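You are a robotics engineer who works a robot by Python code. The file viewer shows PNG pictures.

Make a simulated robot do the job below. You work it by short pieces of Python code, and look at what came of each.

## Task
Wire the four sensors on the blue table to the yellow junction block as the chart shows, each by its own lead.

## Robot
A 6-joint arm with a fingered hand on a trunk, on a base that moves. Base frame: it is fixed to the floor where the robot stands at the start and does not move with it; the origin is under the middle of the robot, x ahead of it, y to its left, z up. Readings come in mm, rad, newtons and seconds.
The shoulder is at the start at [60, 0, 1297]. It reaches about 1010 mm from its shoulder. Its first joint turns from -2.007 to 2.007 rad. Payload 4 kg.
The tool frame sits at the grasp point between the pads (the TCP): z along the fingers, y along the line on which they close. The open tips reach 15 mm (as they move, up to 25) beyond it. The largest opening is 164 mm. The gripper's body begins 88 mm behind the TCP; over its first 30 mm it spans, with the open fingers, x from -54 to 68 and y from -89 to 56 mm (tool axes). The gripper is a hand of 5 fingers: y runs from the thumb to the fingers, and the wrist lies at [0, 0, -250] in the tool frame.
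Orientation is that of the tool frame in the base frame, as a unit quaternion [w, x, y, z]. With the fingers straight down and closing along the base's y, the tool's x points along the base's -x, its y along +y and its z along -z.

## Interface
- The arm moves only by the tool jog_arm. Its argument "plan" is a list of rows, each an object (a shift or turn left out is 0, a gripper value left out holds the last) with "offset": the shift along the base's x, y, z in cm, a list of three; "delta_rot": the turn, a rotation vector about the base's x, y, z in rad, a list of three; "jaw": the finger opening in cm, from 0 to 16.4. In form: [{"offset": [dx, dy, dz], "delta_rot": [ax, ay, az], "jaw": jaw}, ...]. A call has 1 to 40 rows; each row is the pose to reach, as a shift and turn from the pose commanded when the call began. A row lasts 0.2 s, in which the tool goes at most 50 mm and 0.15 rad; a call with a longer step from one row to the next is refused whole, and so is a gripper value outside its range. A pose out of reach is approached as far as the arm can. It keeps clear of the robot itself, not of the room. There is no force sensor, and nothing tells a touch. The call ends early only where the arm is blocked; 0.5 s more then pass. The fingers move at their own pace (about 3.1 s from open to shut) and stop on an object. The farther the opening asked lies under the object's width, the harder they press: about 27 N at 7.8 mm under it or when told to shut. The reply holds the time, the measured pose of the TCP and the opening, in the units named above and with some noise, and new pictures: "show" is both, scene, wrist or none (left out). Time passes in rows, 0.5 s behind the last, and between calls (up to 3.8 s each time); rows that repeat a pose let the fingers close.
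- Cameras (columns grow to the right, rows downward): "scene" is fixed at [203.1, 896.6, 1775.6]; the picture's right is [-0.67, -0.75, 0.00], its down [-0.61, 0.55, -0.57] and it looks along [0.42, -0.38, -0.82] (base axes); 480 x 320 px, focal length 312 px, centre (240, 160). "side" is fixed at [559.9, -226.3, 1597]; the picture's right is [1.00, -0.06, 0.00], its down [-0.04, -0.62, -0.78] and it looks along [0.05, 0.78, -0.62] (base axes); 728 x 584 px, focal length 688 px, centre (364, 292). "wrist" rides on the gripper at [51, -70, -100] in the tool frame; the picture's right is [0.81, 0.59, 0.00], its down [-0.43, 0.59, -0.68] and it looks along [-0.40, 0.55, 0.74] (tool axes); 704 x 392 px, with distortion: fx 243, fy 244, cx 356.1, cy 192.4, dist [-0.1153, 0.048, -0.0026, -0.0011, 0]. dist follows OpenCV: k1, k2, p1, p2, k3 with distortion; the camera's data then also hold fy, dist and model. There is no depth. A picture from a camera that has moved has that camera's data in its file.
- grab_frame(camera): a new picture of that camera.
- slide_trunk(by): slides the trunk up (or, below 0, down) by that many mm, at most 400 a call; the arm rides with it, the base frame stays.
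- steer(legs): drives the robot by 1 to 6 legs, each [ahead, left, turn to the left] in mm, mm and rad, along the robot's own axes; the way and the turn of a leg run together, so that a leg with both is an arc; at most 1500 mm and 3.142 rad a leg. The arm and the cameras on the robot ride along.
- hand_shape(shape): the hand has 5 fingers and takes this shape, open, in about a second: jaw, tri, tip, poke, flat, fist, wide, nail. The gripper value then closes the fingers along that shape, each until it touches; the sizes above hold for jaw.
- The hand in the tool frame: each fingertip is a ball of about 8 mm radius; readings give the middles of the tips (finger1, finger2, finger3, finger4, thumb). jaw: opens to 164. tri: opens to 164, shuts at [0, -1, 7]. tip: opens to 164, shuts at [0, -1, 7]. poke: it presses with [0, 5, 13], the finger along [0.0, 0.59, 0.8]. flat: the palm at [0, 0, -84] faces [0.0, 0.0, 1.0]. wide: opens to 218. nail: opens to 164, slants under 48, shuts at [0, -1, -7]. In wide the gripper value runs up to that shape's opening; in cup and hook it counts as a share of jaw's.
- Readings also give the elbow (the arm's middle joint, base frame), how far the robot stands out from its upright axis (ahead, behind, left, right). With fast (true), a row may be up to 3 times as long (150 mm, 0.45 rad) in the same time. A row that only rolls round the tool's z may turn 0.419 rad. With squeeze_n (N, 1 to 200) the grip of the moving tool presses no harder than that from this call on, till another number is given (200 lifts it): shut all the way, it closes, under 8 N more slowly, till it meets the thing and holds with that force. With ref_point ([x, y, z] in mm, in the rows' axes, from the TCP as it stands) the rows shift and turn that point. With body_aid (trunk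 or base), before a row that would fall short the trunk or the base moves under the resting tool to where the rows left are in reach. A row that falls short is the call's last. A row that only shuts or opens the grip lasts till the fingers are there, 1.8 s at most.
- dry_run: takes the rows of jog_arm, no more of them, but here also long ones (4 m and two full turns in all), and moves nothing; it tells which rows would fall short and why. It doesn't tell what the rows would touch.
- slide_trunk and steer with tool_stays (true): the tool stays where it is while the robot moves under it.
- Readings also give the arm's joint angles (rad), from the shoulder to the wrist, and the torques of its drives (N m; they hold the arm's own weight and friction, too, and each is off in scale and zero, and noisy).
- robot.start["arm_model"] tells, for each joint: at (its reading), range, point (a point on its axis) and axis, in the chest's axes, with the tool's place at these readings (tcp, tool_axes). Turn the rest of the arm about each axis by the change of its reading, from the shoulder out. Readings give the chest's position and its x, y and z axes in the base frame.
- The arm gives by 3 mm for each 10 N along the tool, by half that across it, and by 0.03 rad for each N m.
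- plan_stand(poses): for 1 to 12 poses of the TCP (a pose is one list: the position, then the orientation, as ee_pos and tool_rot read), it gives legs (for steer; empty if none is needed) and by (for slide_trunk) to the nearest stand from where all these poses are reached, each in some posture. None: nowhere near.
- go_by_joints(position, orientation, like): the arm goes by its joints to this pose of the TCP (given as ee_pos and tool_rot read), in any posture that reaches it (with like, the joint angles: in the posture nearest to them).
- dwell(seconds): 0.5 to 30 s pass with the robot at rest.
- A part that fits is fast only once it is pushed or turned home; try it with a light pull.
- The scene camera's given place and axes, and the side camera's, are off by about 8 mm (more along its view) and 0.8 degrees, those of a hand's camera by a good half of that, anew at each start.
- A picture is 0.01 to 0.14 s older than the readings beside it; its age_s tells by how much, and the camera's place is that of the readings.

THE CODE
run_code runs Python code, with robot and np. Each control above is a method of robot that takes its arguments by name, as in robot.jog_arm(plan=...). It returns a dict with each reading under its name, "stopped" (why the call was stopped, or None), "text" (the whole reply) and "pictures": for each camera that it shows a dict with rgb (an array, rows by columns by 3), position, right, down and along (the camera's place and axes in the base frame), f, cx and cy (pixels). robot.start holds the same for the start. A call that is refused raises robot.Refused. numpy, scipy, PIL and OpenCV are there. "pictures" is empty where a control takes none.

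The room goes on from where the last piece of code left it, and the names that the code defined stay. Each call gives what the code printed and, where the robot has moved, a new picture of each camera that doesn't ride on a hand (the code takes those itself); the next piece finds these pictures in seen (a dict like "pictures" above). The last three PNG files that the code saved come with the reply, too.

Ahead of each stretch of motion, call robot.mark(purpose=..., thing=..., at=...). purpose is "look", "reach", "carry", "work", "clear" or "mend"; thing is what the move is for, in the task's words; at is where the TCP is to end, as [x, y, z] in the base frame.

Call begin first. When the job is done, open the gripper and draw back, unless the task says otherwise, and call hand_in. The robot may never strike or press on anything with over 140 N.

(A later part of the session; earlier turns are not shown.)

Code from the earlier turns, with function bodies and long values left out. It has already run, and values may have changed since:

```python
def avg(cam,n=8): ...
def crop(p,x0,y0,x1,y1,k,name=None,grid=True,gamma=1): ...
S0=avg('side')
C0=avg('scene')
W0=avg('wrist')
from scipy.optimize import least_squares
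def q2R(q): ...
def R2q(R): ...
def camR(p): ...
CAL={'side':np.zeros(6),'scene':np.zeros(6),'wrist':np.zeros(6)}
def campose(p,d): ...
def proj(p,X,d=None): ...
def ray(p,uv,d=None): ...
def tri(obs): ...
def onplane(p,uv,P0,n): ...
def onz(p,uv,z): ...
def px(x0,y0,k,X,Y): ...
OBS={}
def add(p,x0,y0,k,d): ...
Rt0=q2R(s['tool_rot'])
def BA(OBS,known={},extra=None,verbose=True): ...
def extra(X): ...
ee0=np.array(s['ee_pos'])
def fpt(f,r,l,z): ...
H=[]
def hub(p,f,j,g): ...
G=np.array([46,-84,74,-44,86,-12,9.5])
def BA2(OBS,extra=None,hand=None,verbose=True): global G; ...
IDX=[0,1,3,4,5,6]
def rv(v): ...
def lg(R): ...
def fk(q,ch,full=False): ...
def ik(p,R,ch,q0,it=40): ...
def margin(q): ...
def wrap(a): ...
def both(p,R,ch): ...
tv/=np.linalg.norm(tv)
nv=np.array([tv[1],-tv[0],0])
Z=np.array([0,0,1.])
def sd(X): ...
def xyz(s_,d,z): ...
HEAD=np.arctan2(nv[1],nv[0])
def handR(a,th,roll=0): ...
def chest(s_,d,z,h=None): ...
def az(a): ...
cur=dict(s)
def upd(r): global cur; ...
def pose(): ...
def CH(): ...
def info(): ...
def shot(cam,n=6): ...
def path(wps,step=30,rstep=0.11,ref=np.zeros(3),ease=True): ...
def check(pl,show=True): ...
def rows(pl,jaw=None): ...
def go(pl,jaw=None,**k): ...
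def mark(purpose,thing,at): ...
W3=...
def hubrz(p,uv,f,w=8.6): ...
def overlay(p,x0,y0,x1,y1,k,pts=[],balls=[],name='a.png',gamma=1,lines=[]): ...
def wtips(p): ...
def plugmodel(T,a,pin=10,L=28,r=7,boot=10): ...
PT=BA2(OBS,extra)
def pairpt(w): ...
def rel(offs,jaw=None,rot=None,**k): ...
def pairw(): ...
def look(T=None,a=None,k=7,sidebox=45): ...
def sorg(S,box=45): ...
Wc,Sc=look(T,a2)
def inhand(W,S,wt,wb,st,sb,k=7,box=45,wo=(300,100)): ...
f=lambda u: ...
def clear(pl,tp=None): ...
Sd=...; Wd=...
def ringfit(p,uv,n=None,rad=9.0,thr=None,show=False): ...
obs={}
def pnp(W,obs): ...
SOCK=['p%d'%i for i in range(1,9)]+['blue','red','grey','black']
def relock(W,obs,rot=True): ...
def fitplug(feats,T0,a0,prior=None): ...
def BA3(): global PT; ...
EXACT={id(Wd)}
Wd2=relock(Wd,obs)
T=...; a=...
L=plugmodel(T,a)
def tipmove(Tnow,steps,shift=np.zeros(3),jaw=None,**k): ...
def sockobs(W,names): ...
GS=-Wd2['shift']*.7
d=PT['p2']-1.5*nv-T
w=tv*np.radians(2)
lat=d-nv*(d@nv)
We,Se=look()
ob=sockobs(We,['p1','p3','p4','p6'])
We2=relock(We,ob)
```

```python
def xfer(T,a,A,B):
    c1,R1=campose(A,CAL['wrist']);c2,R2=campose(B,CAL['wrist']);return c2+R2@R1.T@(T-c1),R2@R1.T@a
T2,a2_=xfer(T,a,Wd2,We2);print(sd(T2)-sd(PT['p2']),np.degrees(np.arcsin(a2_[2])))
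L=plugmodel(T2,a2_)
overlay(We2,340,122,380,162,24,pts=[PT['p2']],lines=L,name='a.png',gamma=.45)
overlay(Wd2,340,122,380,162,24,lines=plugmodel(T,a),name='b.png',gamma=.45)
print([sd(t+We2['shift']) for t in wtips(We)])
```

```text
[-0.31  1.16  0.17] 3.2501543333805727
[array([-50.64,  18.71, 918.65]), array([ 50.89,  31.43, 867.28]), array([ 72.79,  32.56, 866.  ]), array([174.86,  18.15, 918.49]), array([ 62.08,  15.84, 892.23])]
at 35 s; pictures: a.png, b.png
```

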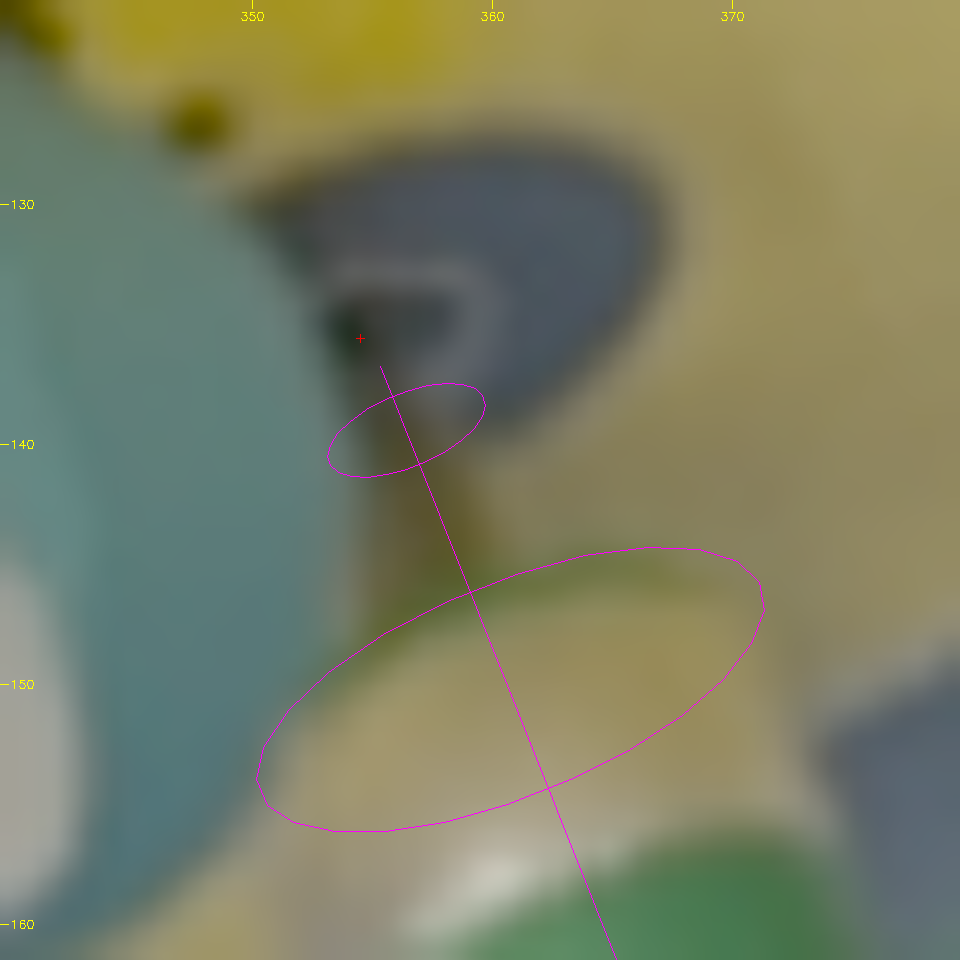

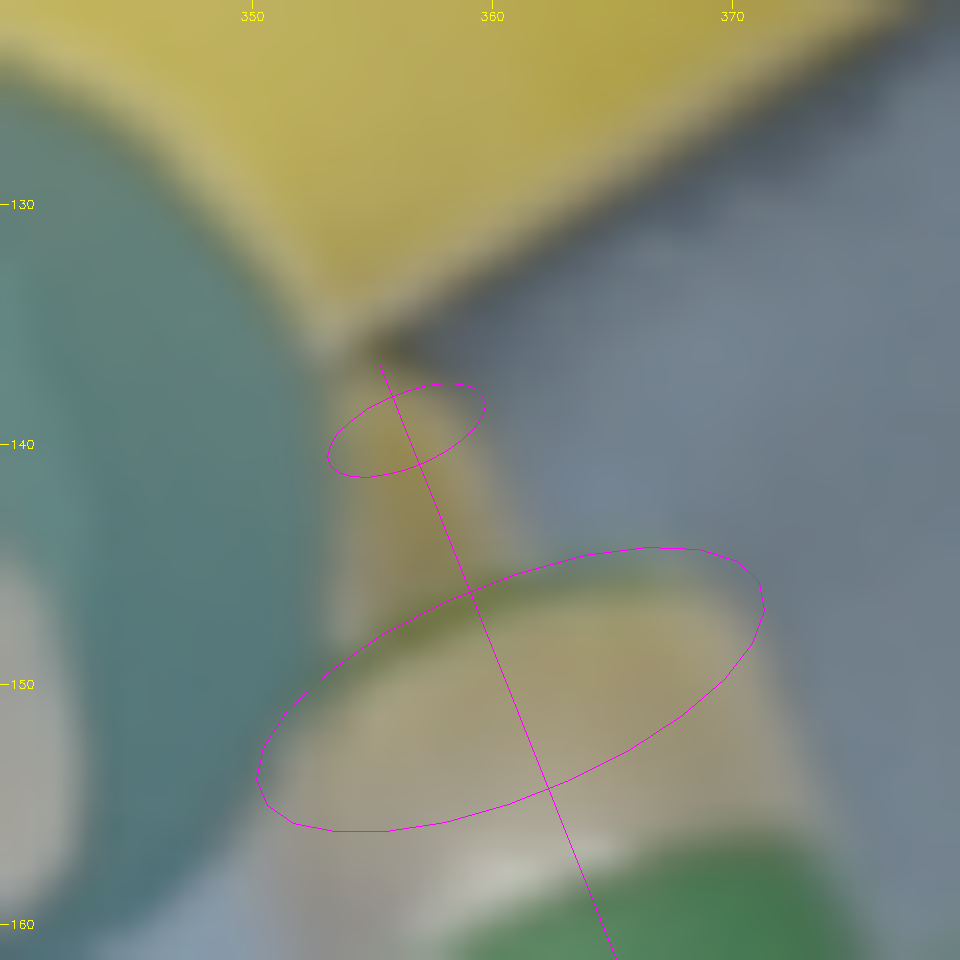

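```python
def wrench(t0,t1=None):
    t1=cur['joint torques'] if t1 is None else t1
    p,R,P,A=fk(np.array(cur['joint angles']),CH(),True);x=pairw()
    J=np.cross(A,(x-P)/1000);dt=(np.array(t1)-np.array(t0))[IDX];w=np.array([1/.3,1/.6,1/.4,1/.08,1/.1,1/.04])
    F=np.linalg.lstsq(J*w[:,None],dt*w,rcond=None)[0];print('force by hand: push',round(F@nv,1),'left',round(F@tv,1),'up',round(F[2],1));return F
tq0=cur['joint torques']
mark('work','green lead',pose()[0]+nv*8)
rel([nv*2.5+tv*.1,nv*5+tv*.1,nv*8+tv*.1]);wrench(tq0)
Wf,Sf=look()
ob=sockobs(Wf,['p1','p3','p4','p6']);Wf2=relock(Wf,ob)
T3,a3=xfer(T,a,Wd2,Wf2);print(sd(T3)-sd(PT['p2']))
overlay(Wf2,325,115,415,215,11,pts=[PT['p2']],lines=plugmodel(T3,a3),name='a.png',gamma=.5)
overlay(Sf,460,290,510,330,20,pts=[PT['p2']],name='b.png',gamma=.7)
```

```text
t 36.0 stopped None tcp [806.2 635.4 882. ] sd [ 63.28  24.98 882.  ] w 16.9 q [ -24.   66.    0.   99. -151.   43.   -8.] 
 tips [[113.1, -36.7, -11.1], [10.9, 14.2, 6.9], [-11.6, 12.9, 6.4], [-112.4, -36.8, -10.3], [0.4, -16.3, 6.1]] 
 torq [0.05, -29.13, 0.96, -9.81, -0.29, 1.99, -0.15]
force by hand: push 9.0 left 0.5 up -1.7
p1 [305.47 111.06] 9.08 0.08 | p3 [383.37  52.94] 9.16 0.05 | p4 [416.24 103.18] 9.09 0.08 | p6 [490.02  58.16] 9.2 0.1 | 
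relock [ 1.05 -1.27 -0.58  1.79  1.6   3.83] 0.1994203006971702
[-0.32 -3.04 -0.9 ]
at 36 s; pictures: scene, side, a.png, b.png
```

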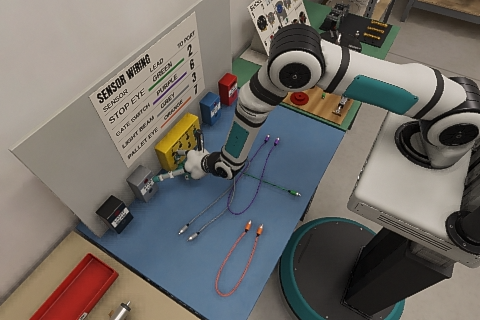

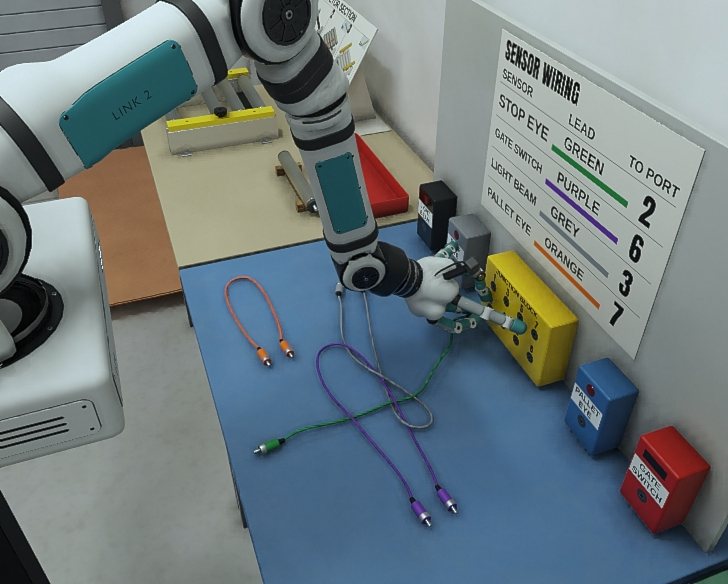

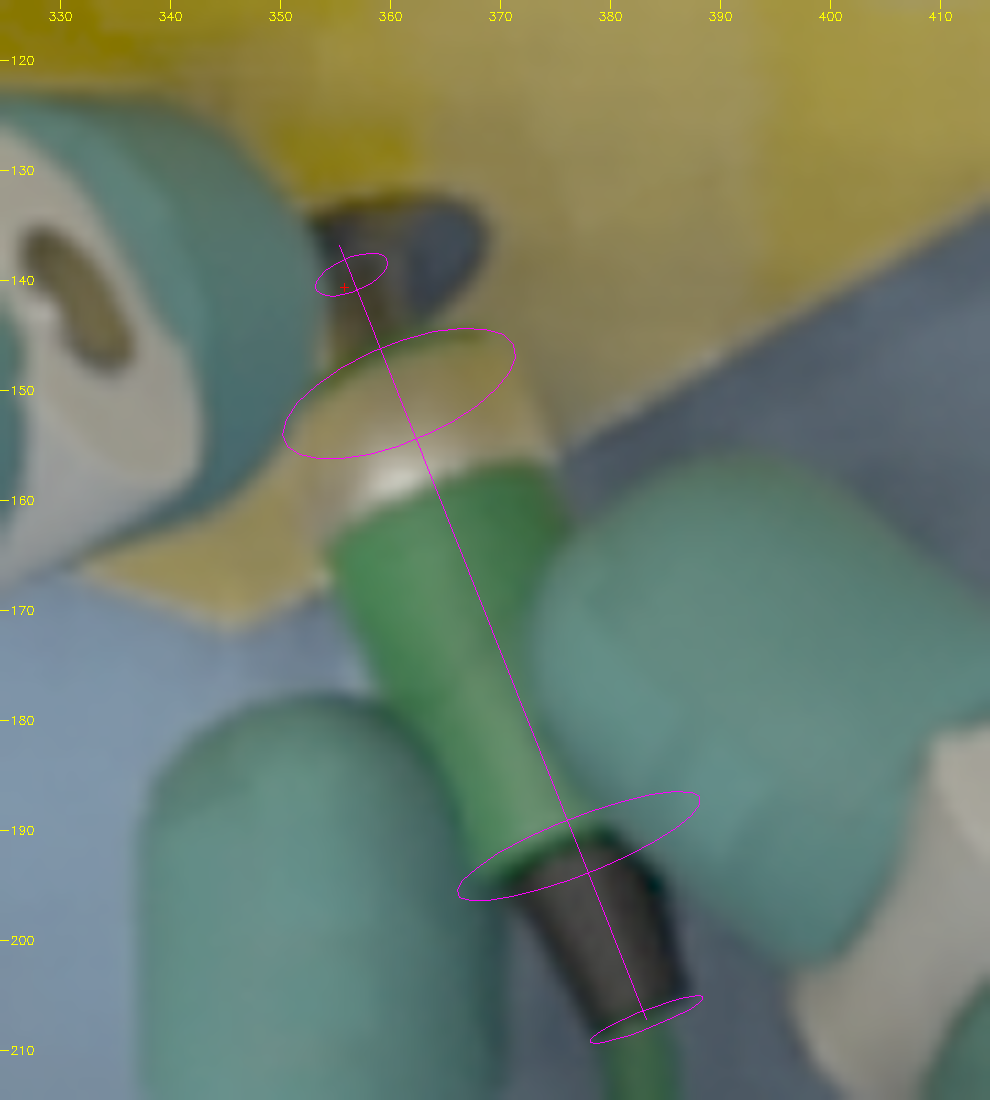

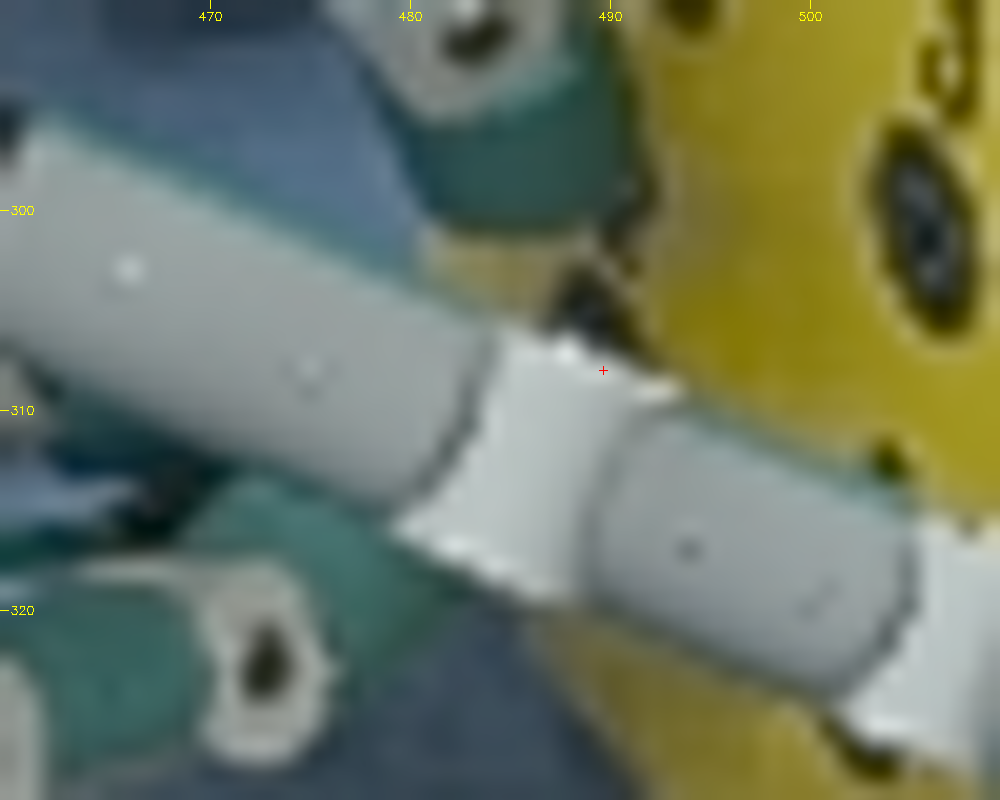

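```python
def enh(p,x0,y0,x1,y1,k,lo=0,hi=90,**kw):
    q=dict(p);q['rgb']=np.clip((p['rgb'].astype(float)-lo)/(hi-lo)*255,0,255).astype(np.uint8);return overlay(q,x0,y0,x1,y1,k,**kw)
def circ(c,r): an=np.linspace(0,2*np.pi,30);return c+r*(np.outer(np.cos(an),tv)+np.outer(np.sin(an),Z))
Wg=dict(Wf2);Wg['rgb']=avg('wrist',24)['rgb']
enh(Wg,342,124,378,160,26,hi=70,lines=[circ(PT['p2'],9),circ(PT['p2'],2.5)],name='a.png',gamma=.7)
enh(We2,342,124,378,160,26,hi=70,lines=[circ(PT['p2'],9),circ(PT['p2'],2.5)],name='b.png',gamma=.7)
enh(Wg,355,25,415,80,16,hi=90,lines=[circ(PT['p3'],9),circ(PT['p3'],2.5)],name='c.png',gamma=.7)
```

```text
at 36 s; pictures: a.png, b.png, c.png
```

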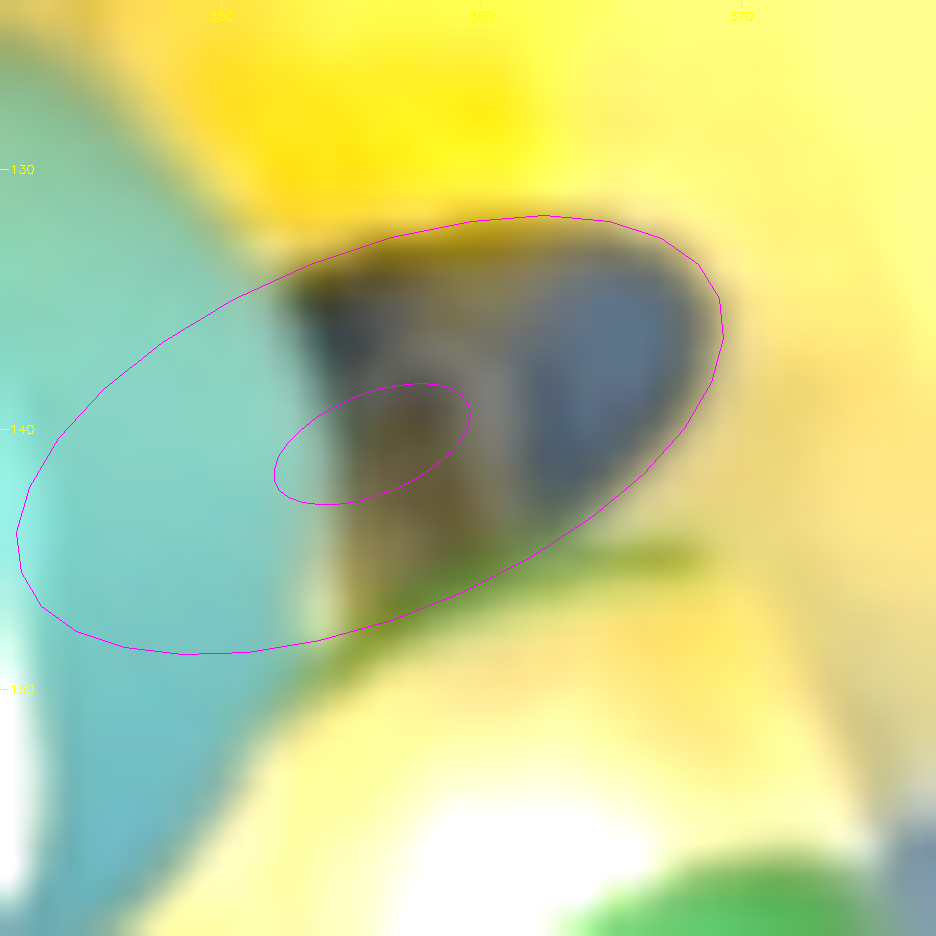

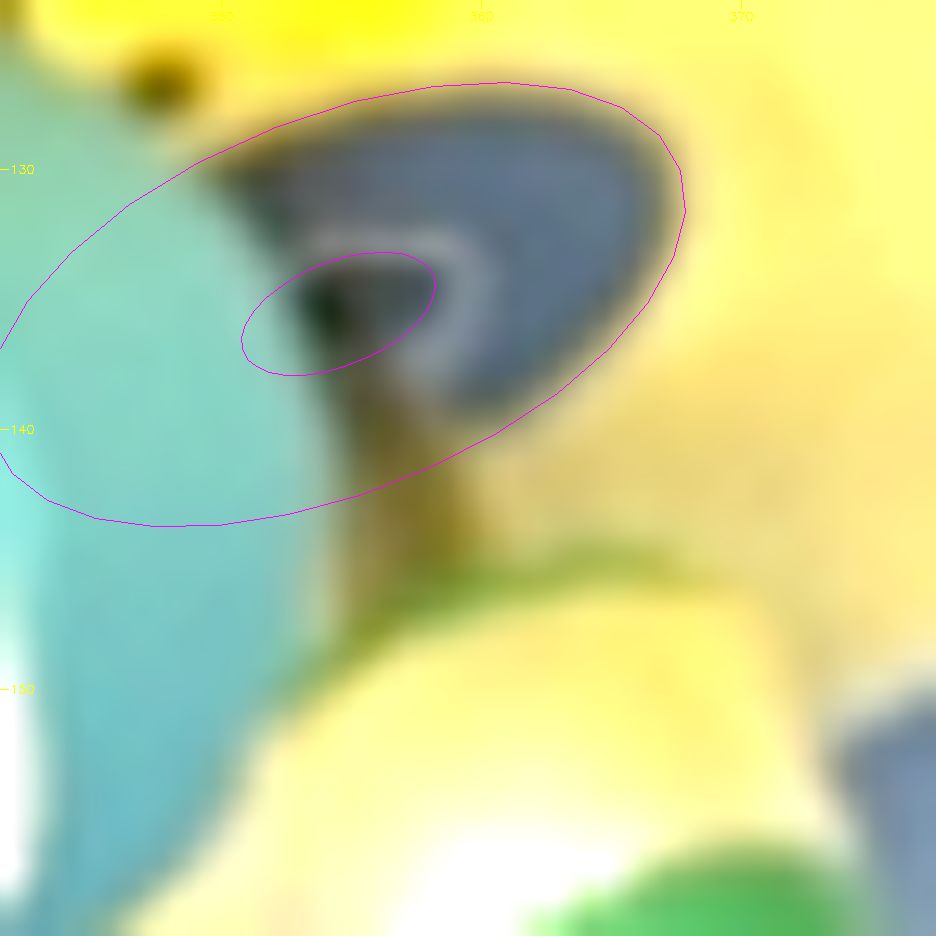

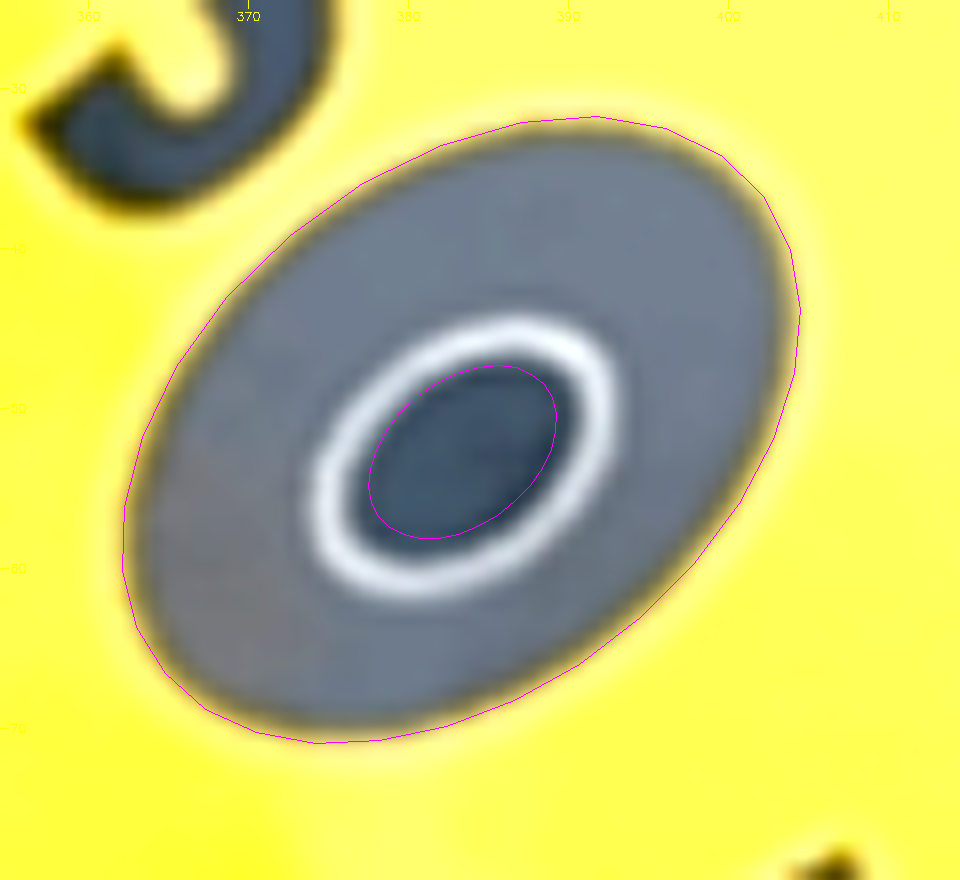

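```python
rel([nv*2+tv*.5,nv*4+tv*.7]);wrench(tq0)
def insview(port,names,ref=None):
    W,S=look()
    ob=sockobs(W,names);W2=relock(W,ob)
    T3,a3=xfer(*ref,W2);print('tip if not slipped',sd(T3)-sd(PT[port]))
    overlay(W2,325,115,415,215,11,pts=[PT[port]],lines=plugmodel(T3,a3)+[circ(PT[port],9)],name='a.png',gamma=.5)
    u,v=proj(S,PT[port]).astype(int)
    overlay(S,u-35,v-22,u+20,v+25,18,pts=[PT[port]],name='b.png',gamma=.7)
    return W2,S
REF=(T,a,Wd2)
Wh,Sh=insview('p2',['p1','p3','p4','p6'],REF)
```

```text
t 36.7 stopped None tcp [806.2 636.2 881. ] sd [ 64.05  24.74 881.  ] w 16.9 q [ -23.   66.    0.   99. -150.   42.   -9.] 
 tips [[113.1, -36.7, -11.1], [10.9, 14.2, 6.9], [-11.6, 12.9, 6.4], [-112.4, -36.8, -10.3], [0.4, -16.3, 6.1]] 
 torq [0.81, -32.27, 0.74, -12.99, -0.48, 2.83, -0.1]
force by hand: push 15.2 left 1.3 up -2.0
p1 [305.  111.9] 9.0 0.1 | p3 [383.74  52.92] 9.1 0.01 | p4 [416.59 103.05] 9.05 0.05 | p6 [491.1   57.38] 9.16 0.06 | 
relock [ 0.14 -0.99 -1.05  1.6  -0.84  3.35] 0.20411761367654435
tip if not slipped [-0.06 -3.66 -1.92]
at 37 s; pictures: scene, side, a.png, b.png
```

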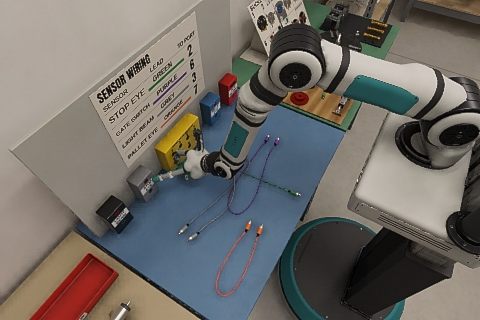

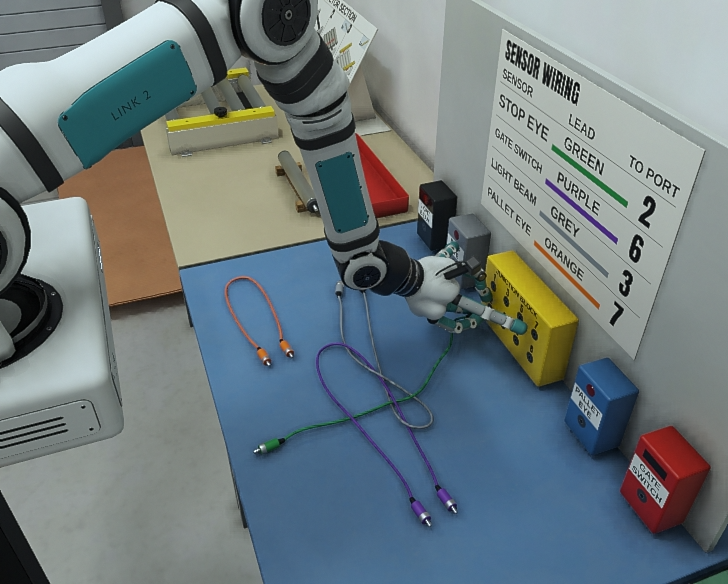

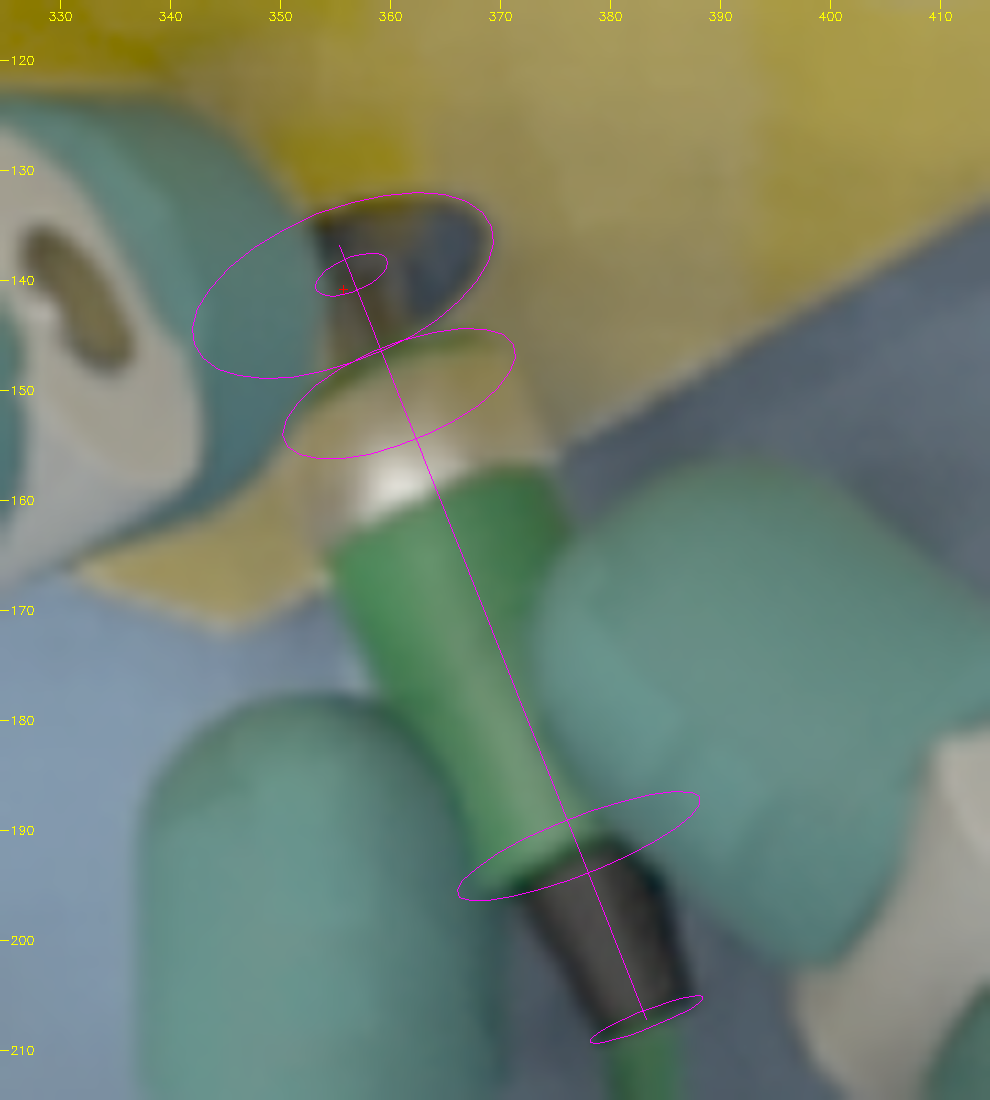

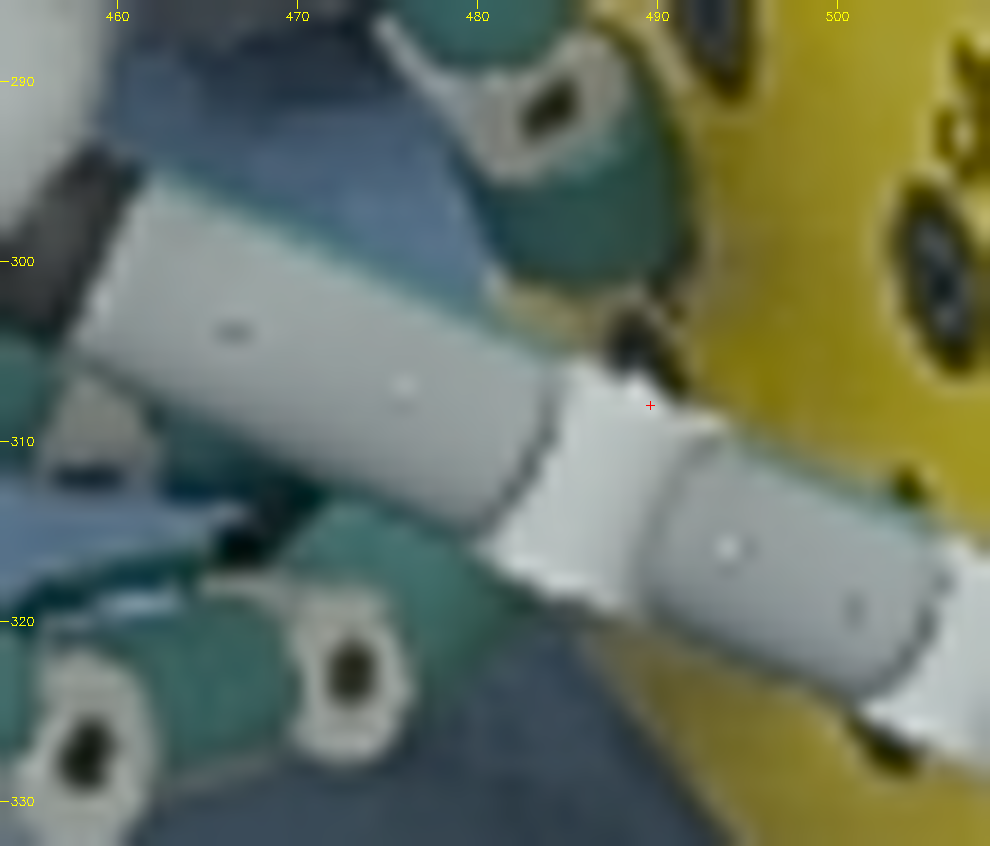

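```python
u,v=proj(Sh,PT['p2']).astype(int)
def along(W,uv,zs,S):
    for z in zs:
        X=onz(W,uv,z);print(z,sd(X),proj(S,X),'len to hole',np.linalg.norm(X-PT['p2']))
along(Wh,(383.7,208.2),[852,856,860,864],Sh)
print('pair',sd(pairw()+Wh['shift']))
Sg=dict(Sh);Sg['rgb']=avg('side',24)['rgb']
enh(Sg,450,302,486,328,28,hi=110,pts=[onz(Wh,(383.7,208.2),z) for z in[852,856,860,864]],name='a.png',gamma=.8)
enh(Sd,436,304,482,330,24,hi=130,pts=[onz(Wd2,(383.0,207),z) for z in[852,856,860,864]]+[onz(Wd2,(355.4,136.5),z) for z in[860,864,868,872]],name='b.png',gamma=.8)
Cg=shot('scene',16);u,v=proj(Cg,PT['p2']).astype(int);overlay(Cg,u-15,v-20,u+35,v+25,20,pts=[PT['p2']],name='c.png')
```

```text
852 [ 66.85  41.16 852.  ] [464.94 317.91] len to hole 45.029236677828926
856 [ 65.38  41.97 856.  ] [465.13 316.73] len to hole 44.9073185598863
860 [ 63.91  42.79 860.  ] [465.32 315.55] len to hole 45.20329513216292
864 [ 62.44  43.6  864.  ] [465.51 314.35] len to hole 45.90908458559012
pair [ 63.46  27.17 865.03]
at 37 s; pictures: a.png, b.png, c.png
```

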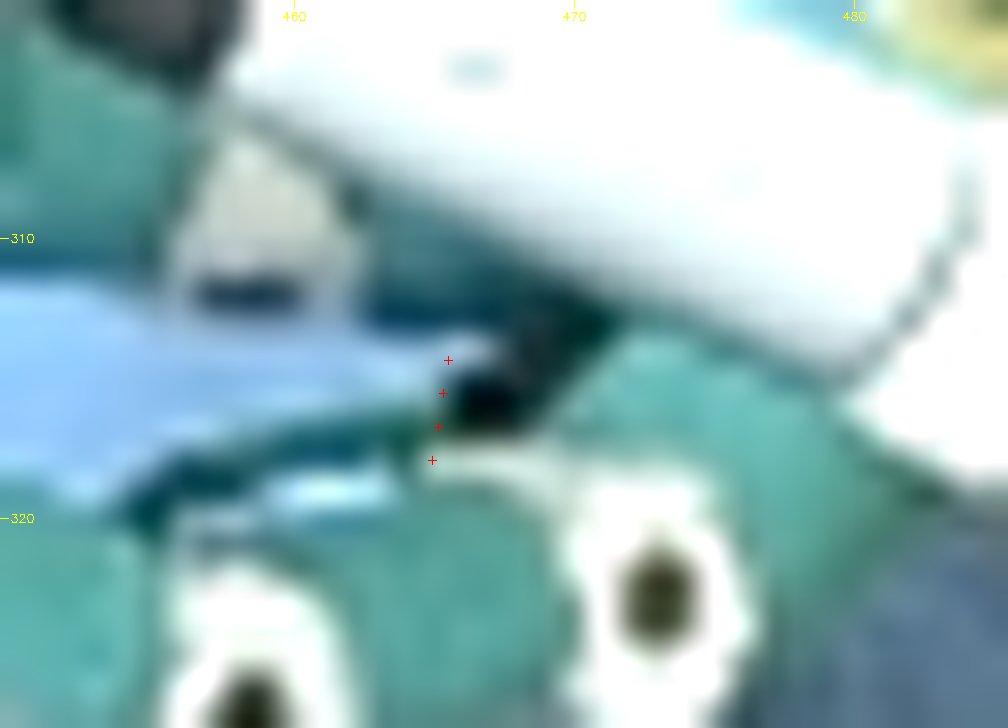

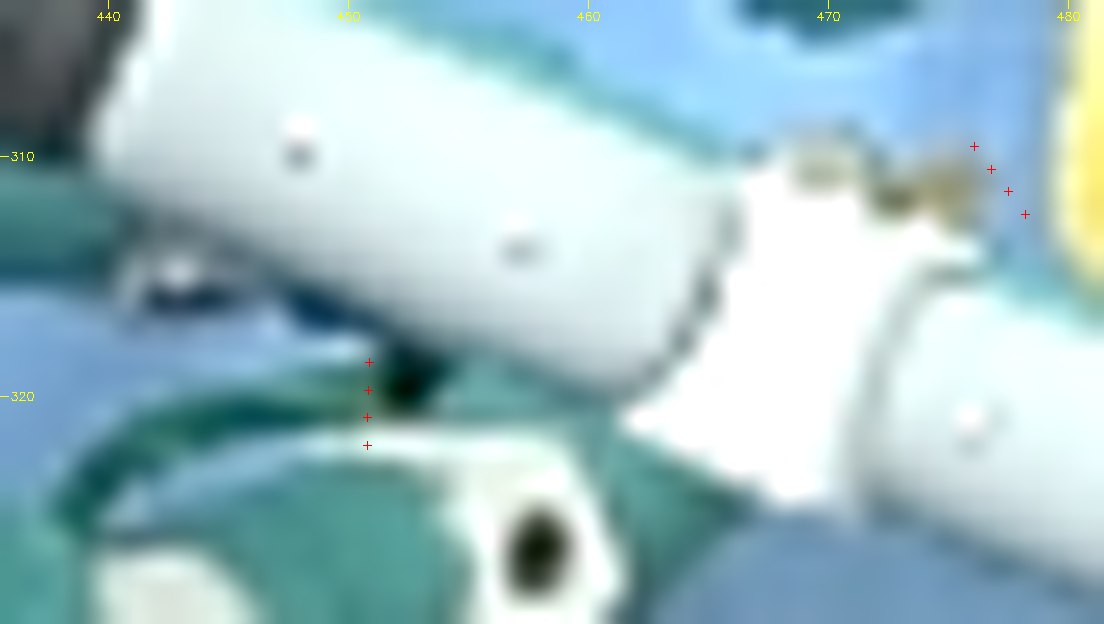

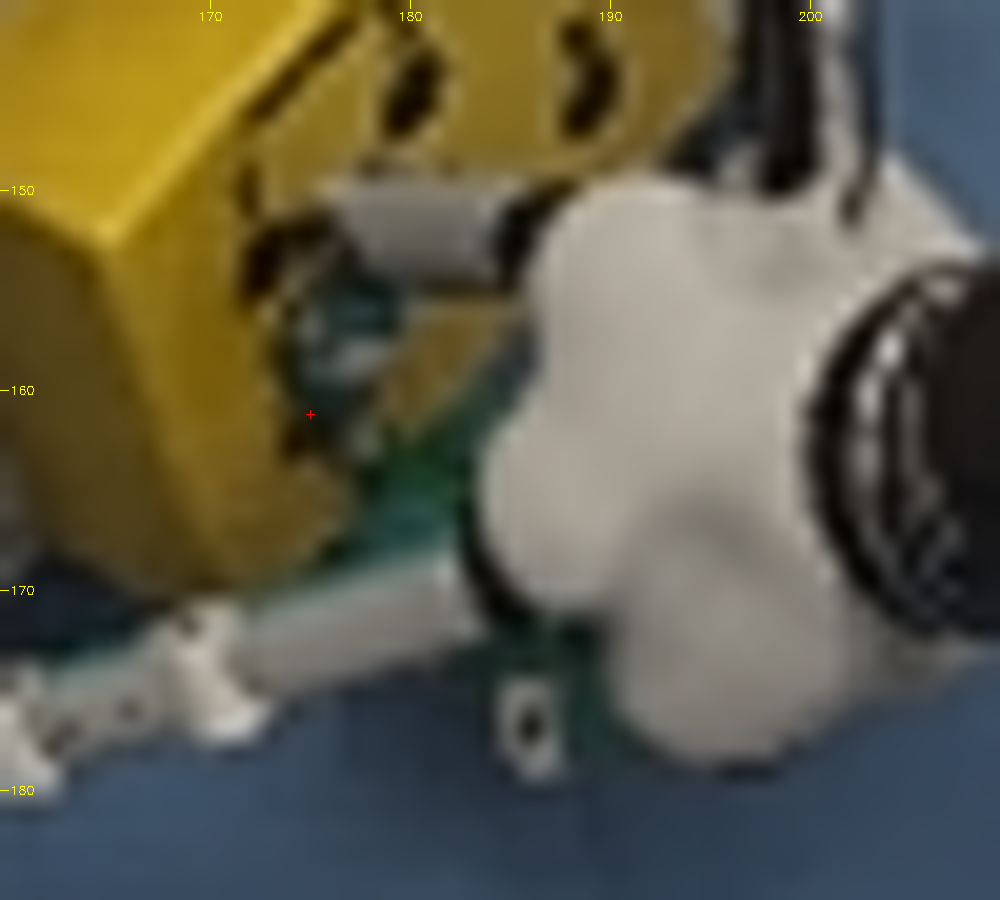

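```python
C=pairw()-Z*3.5
d=Z*4.6-tv*1.0-nv*2.5;w=-tv*np.radians(5)
tipmove(C,[(d*.4-nv*1.5,w*.3),(d*.8-nv*.5,w*.7),(d,w)]);wrench(tq0)
Wi,Si=insview('p2',['p1','p3','p4','p6'],REF);print('pair',sd(pairw()+Wi['shift']))
```

```text
t 37.8 stopped None tcp [804.8 635.1 886. ] sd [ 63.4  26.4 886. ] w 16.9 q [ -24.   67.    0.  100. -152.   49.   -6.] 
 tips [[113.1, -36.7, -11.1], [10.8, 15.2, 7.2], [-11.6, 12.9, 6.4], [-112.4, -36.8, -10.3], [0.4, -16.3, 6.1]] 
 torq [1.0, -31.35, 0.73, -9.29, -0.2, 2.91, -0.05]
force by hand: push 6.2 left -1.2 up 4.5
p1 [312.06 113.25] 9.08 0.02 | p3 [386.59  58.02] 9.07 0.03 | p4 [420.22 109.43] 9.01 0.05 | p6 [492.    66.13] 9.11 0.09 | 
relock [ 0.21 -0.51  0.53  1.9   1.91  2.14] 0.17627077675371086
tip if not slipped [-0.25 -4.68  4.92]
pair [ 63.34  27.43 870.96]
at 38 s; pictures: scene, side, a.png, b.png
```

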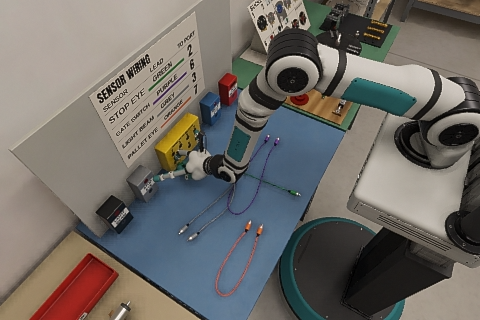

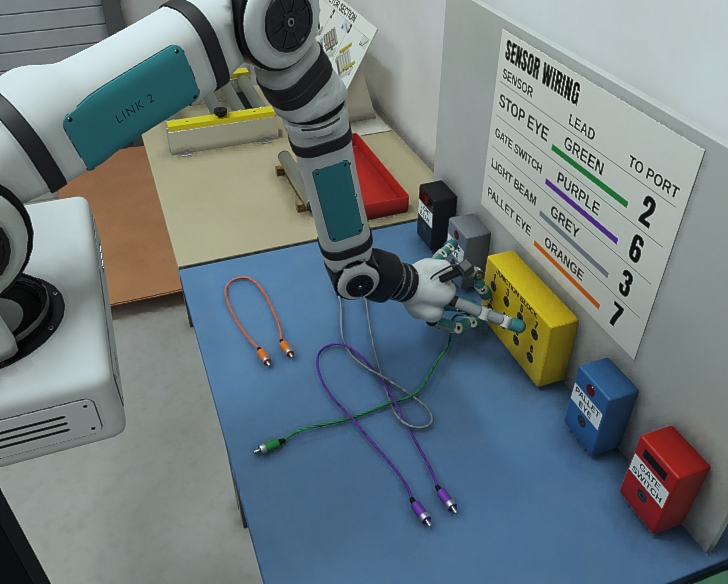

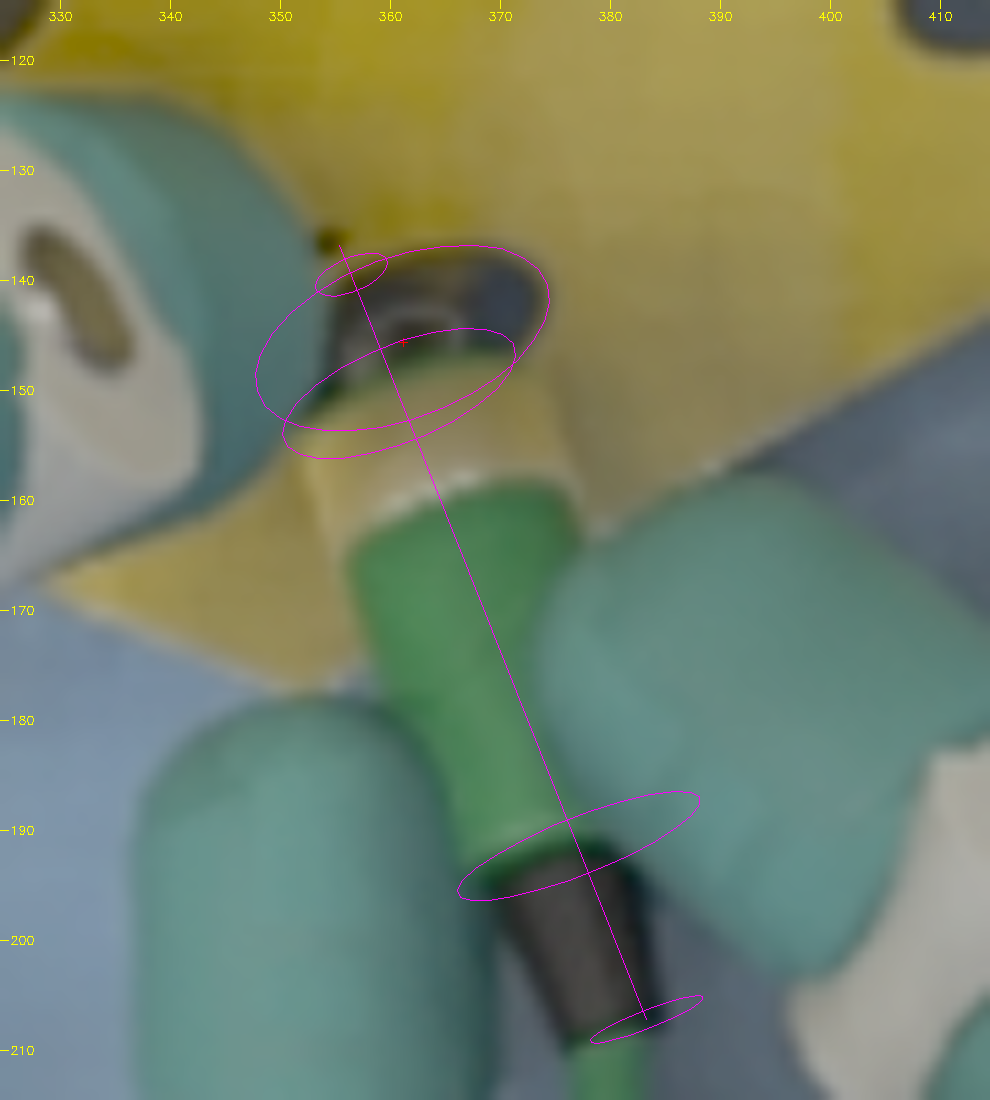

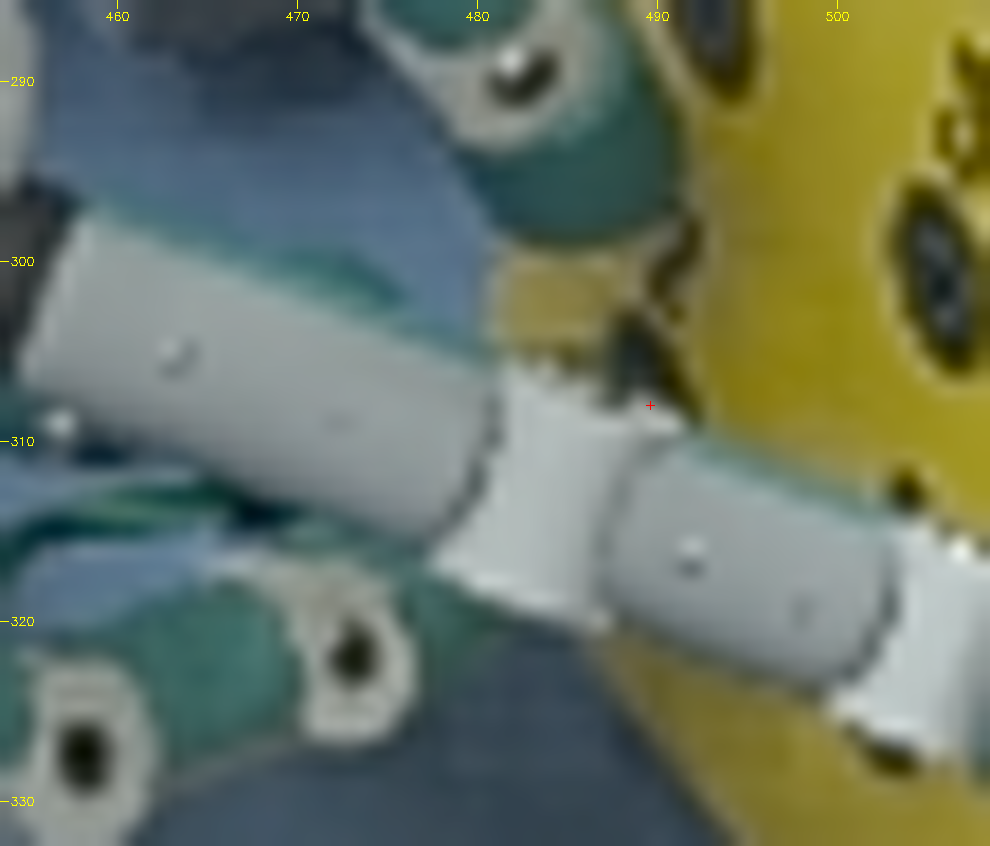

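```python
along(Wi,(379.9,209.3),[860,863,866,869],Si)
Sg=dict(Si);Sg['rgb']=avg('side',24)['rgb']
enh(Sg,454,298,494,324,25,hi=150,pts=[onz(Wi,(379.9,209.3),z) for z in[860,863,866,869]],lines=plugmodel(PT['p2']+3*nv,nv),name='a.png',gamma=.8)
overlay(Wi,335,125,405,215,12,pts=[PT['p2']],lines=plugmodel(PT['p2']+3*nv,nv),name='b.png',gamma=.5)
print(cur['text'])
```

```text
860 [ 67.33  40.27 860.  ] [465.71 313.96] len to hole 42.867984287101244
863 [ 66.13  41.17 863.  ] [465.73 313.14] len to hole 43.538655750197435
866 [ 64.94  42.06 866.  ] [465.75 312.31] len to hole 44.4524621451691
869 [ 63.74  42.95 869.  ] [465.77 311.48] len to hole 45.59478715313467
time_s: 37.8
ee_pos: [804.8, 635.1, 886.0]
tool_rot: [-0.404, 0.694, -0.517, 0.297]
width: 16.9
shape: tri
fingertips: [[113.1, -36.7, -11.1], [10.8, 15.2, 7.2], [-11.6, 12.9, 6.4], [-112.4, -36.8, -10.3], [0.4, -16.3, 6.1]]
joint angles: [-0.419, 1.176, 0.0, 1.742, -2.651, 0.85, -0.112]
joint torques: [1.0, -31.35, 0.73, -9.29, -0.2, 2.91, -0.05]
elbow: [501.2, 487.7, 1395.7]
joints allow a turn about the tool's z of: [3.142, -2.793]
trunk travel left (down, up): [-825.0, 165.0]
robot x, y, heading: [186.6, 244.6, 0.298]
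stands out: [730.0, 341.0, 318.0, 308.0]
chest position: [188.7, 248.2, 1297.3]
chest axes: [[0.9556, 0.2947, -0.0017], [-0.2947, 0.9556, -0.002], [0.001, 0.0024, 1.0]]
at 38 s; pictures: a.png, b.png
```

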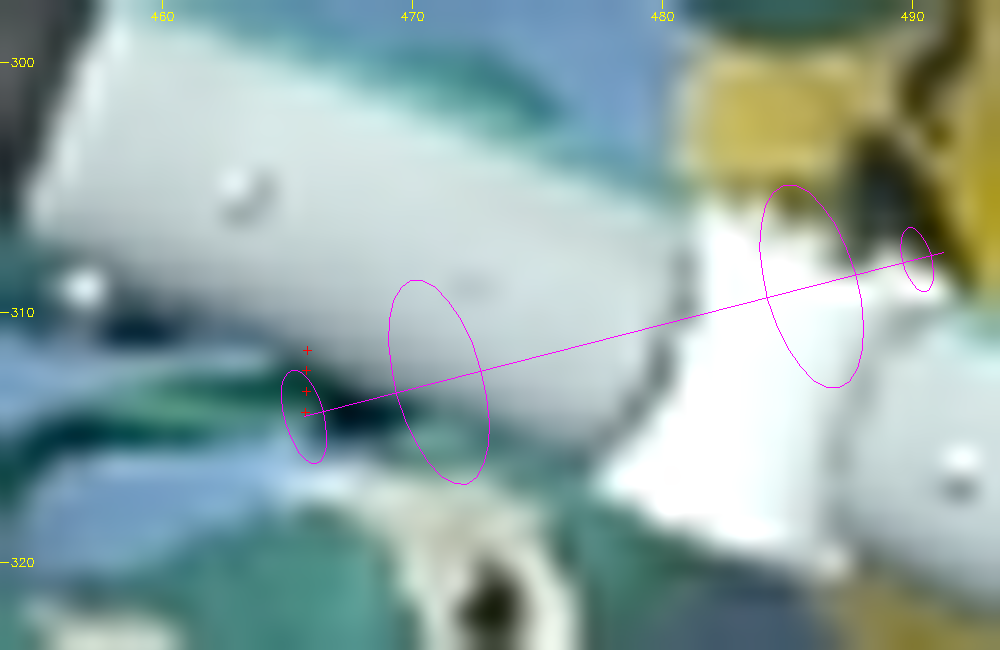

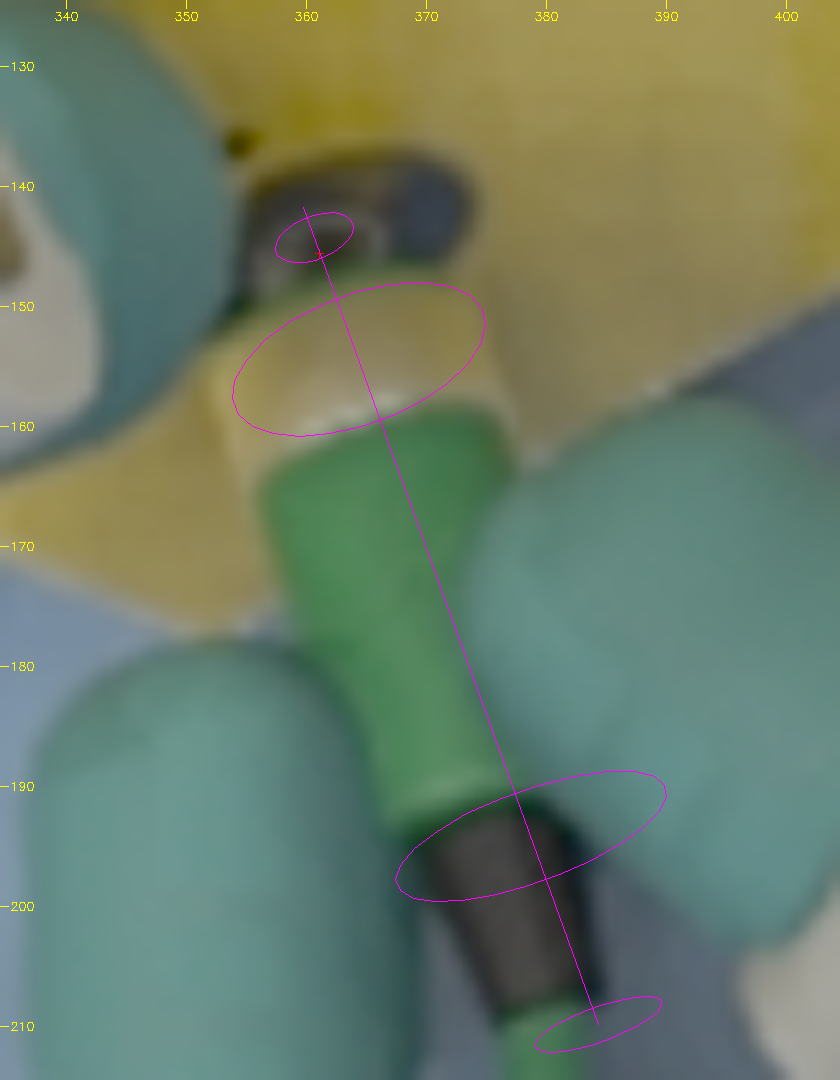

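```python
C=pairw()-Z*3.5
d=-tv*1.6+nv*5-Z*.3;w=-tv*np.radians(3)
tipmove(C,[(d*.5-tv*.6,w*.5),(d,w)]);wrench(tq0)
Wj,Sj=insview('p2',['p1','p3','p4','p6'],REF);print('pair',sd(pairw()+Wj['shift']))
overlay(Wj,335,125,405,215,12,pts=[PT['p2']],lines=plugmodel(PT['p2']+10*nv,nv),name='a.png',gamma=.5)
```

```text
t 38.7 stopped None tcp [809.9 632.9 885.6] sd [ 59.81  22.17 885.6 ] w 17.0 q [ -24.   69.    0.   99. -153.   52.   -6.] 
 tips [[113.1, -36.7, -11.1], [5.5, 16.1, 5.8], [-2.7, 4.7, 0.6], [-112.9, -36.6, -10.3], [0.4, -16.3, 6.1]] 
 torq [-5.44, -28.83, 0.73, -8.76, -3.08, 0.35, 0.05]
force by hand: push 11.5 left 12.6 up -8.0
p1 [291.41 138.92] 8.73 1.16 | p3 [365.42  85.13] 9.17 0.04 | p4 [404.84 131.68] 9.1 0.05 | p6 [473.2   91.12] 9.2 0.1 | 
relock [ 1.4   0.38 -1.33 -1.26  3.    0.57] 0.1458464537386135
tip if not slipped [-13.97 -11.54   6.6 ]
pair [ 58.42  22.55 873.54]
at 39 s; pictures: scene, side, b.png, a.png
```

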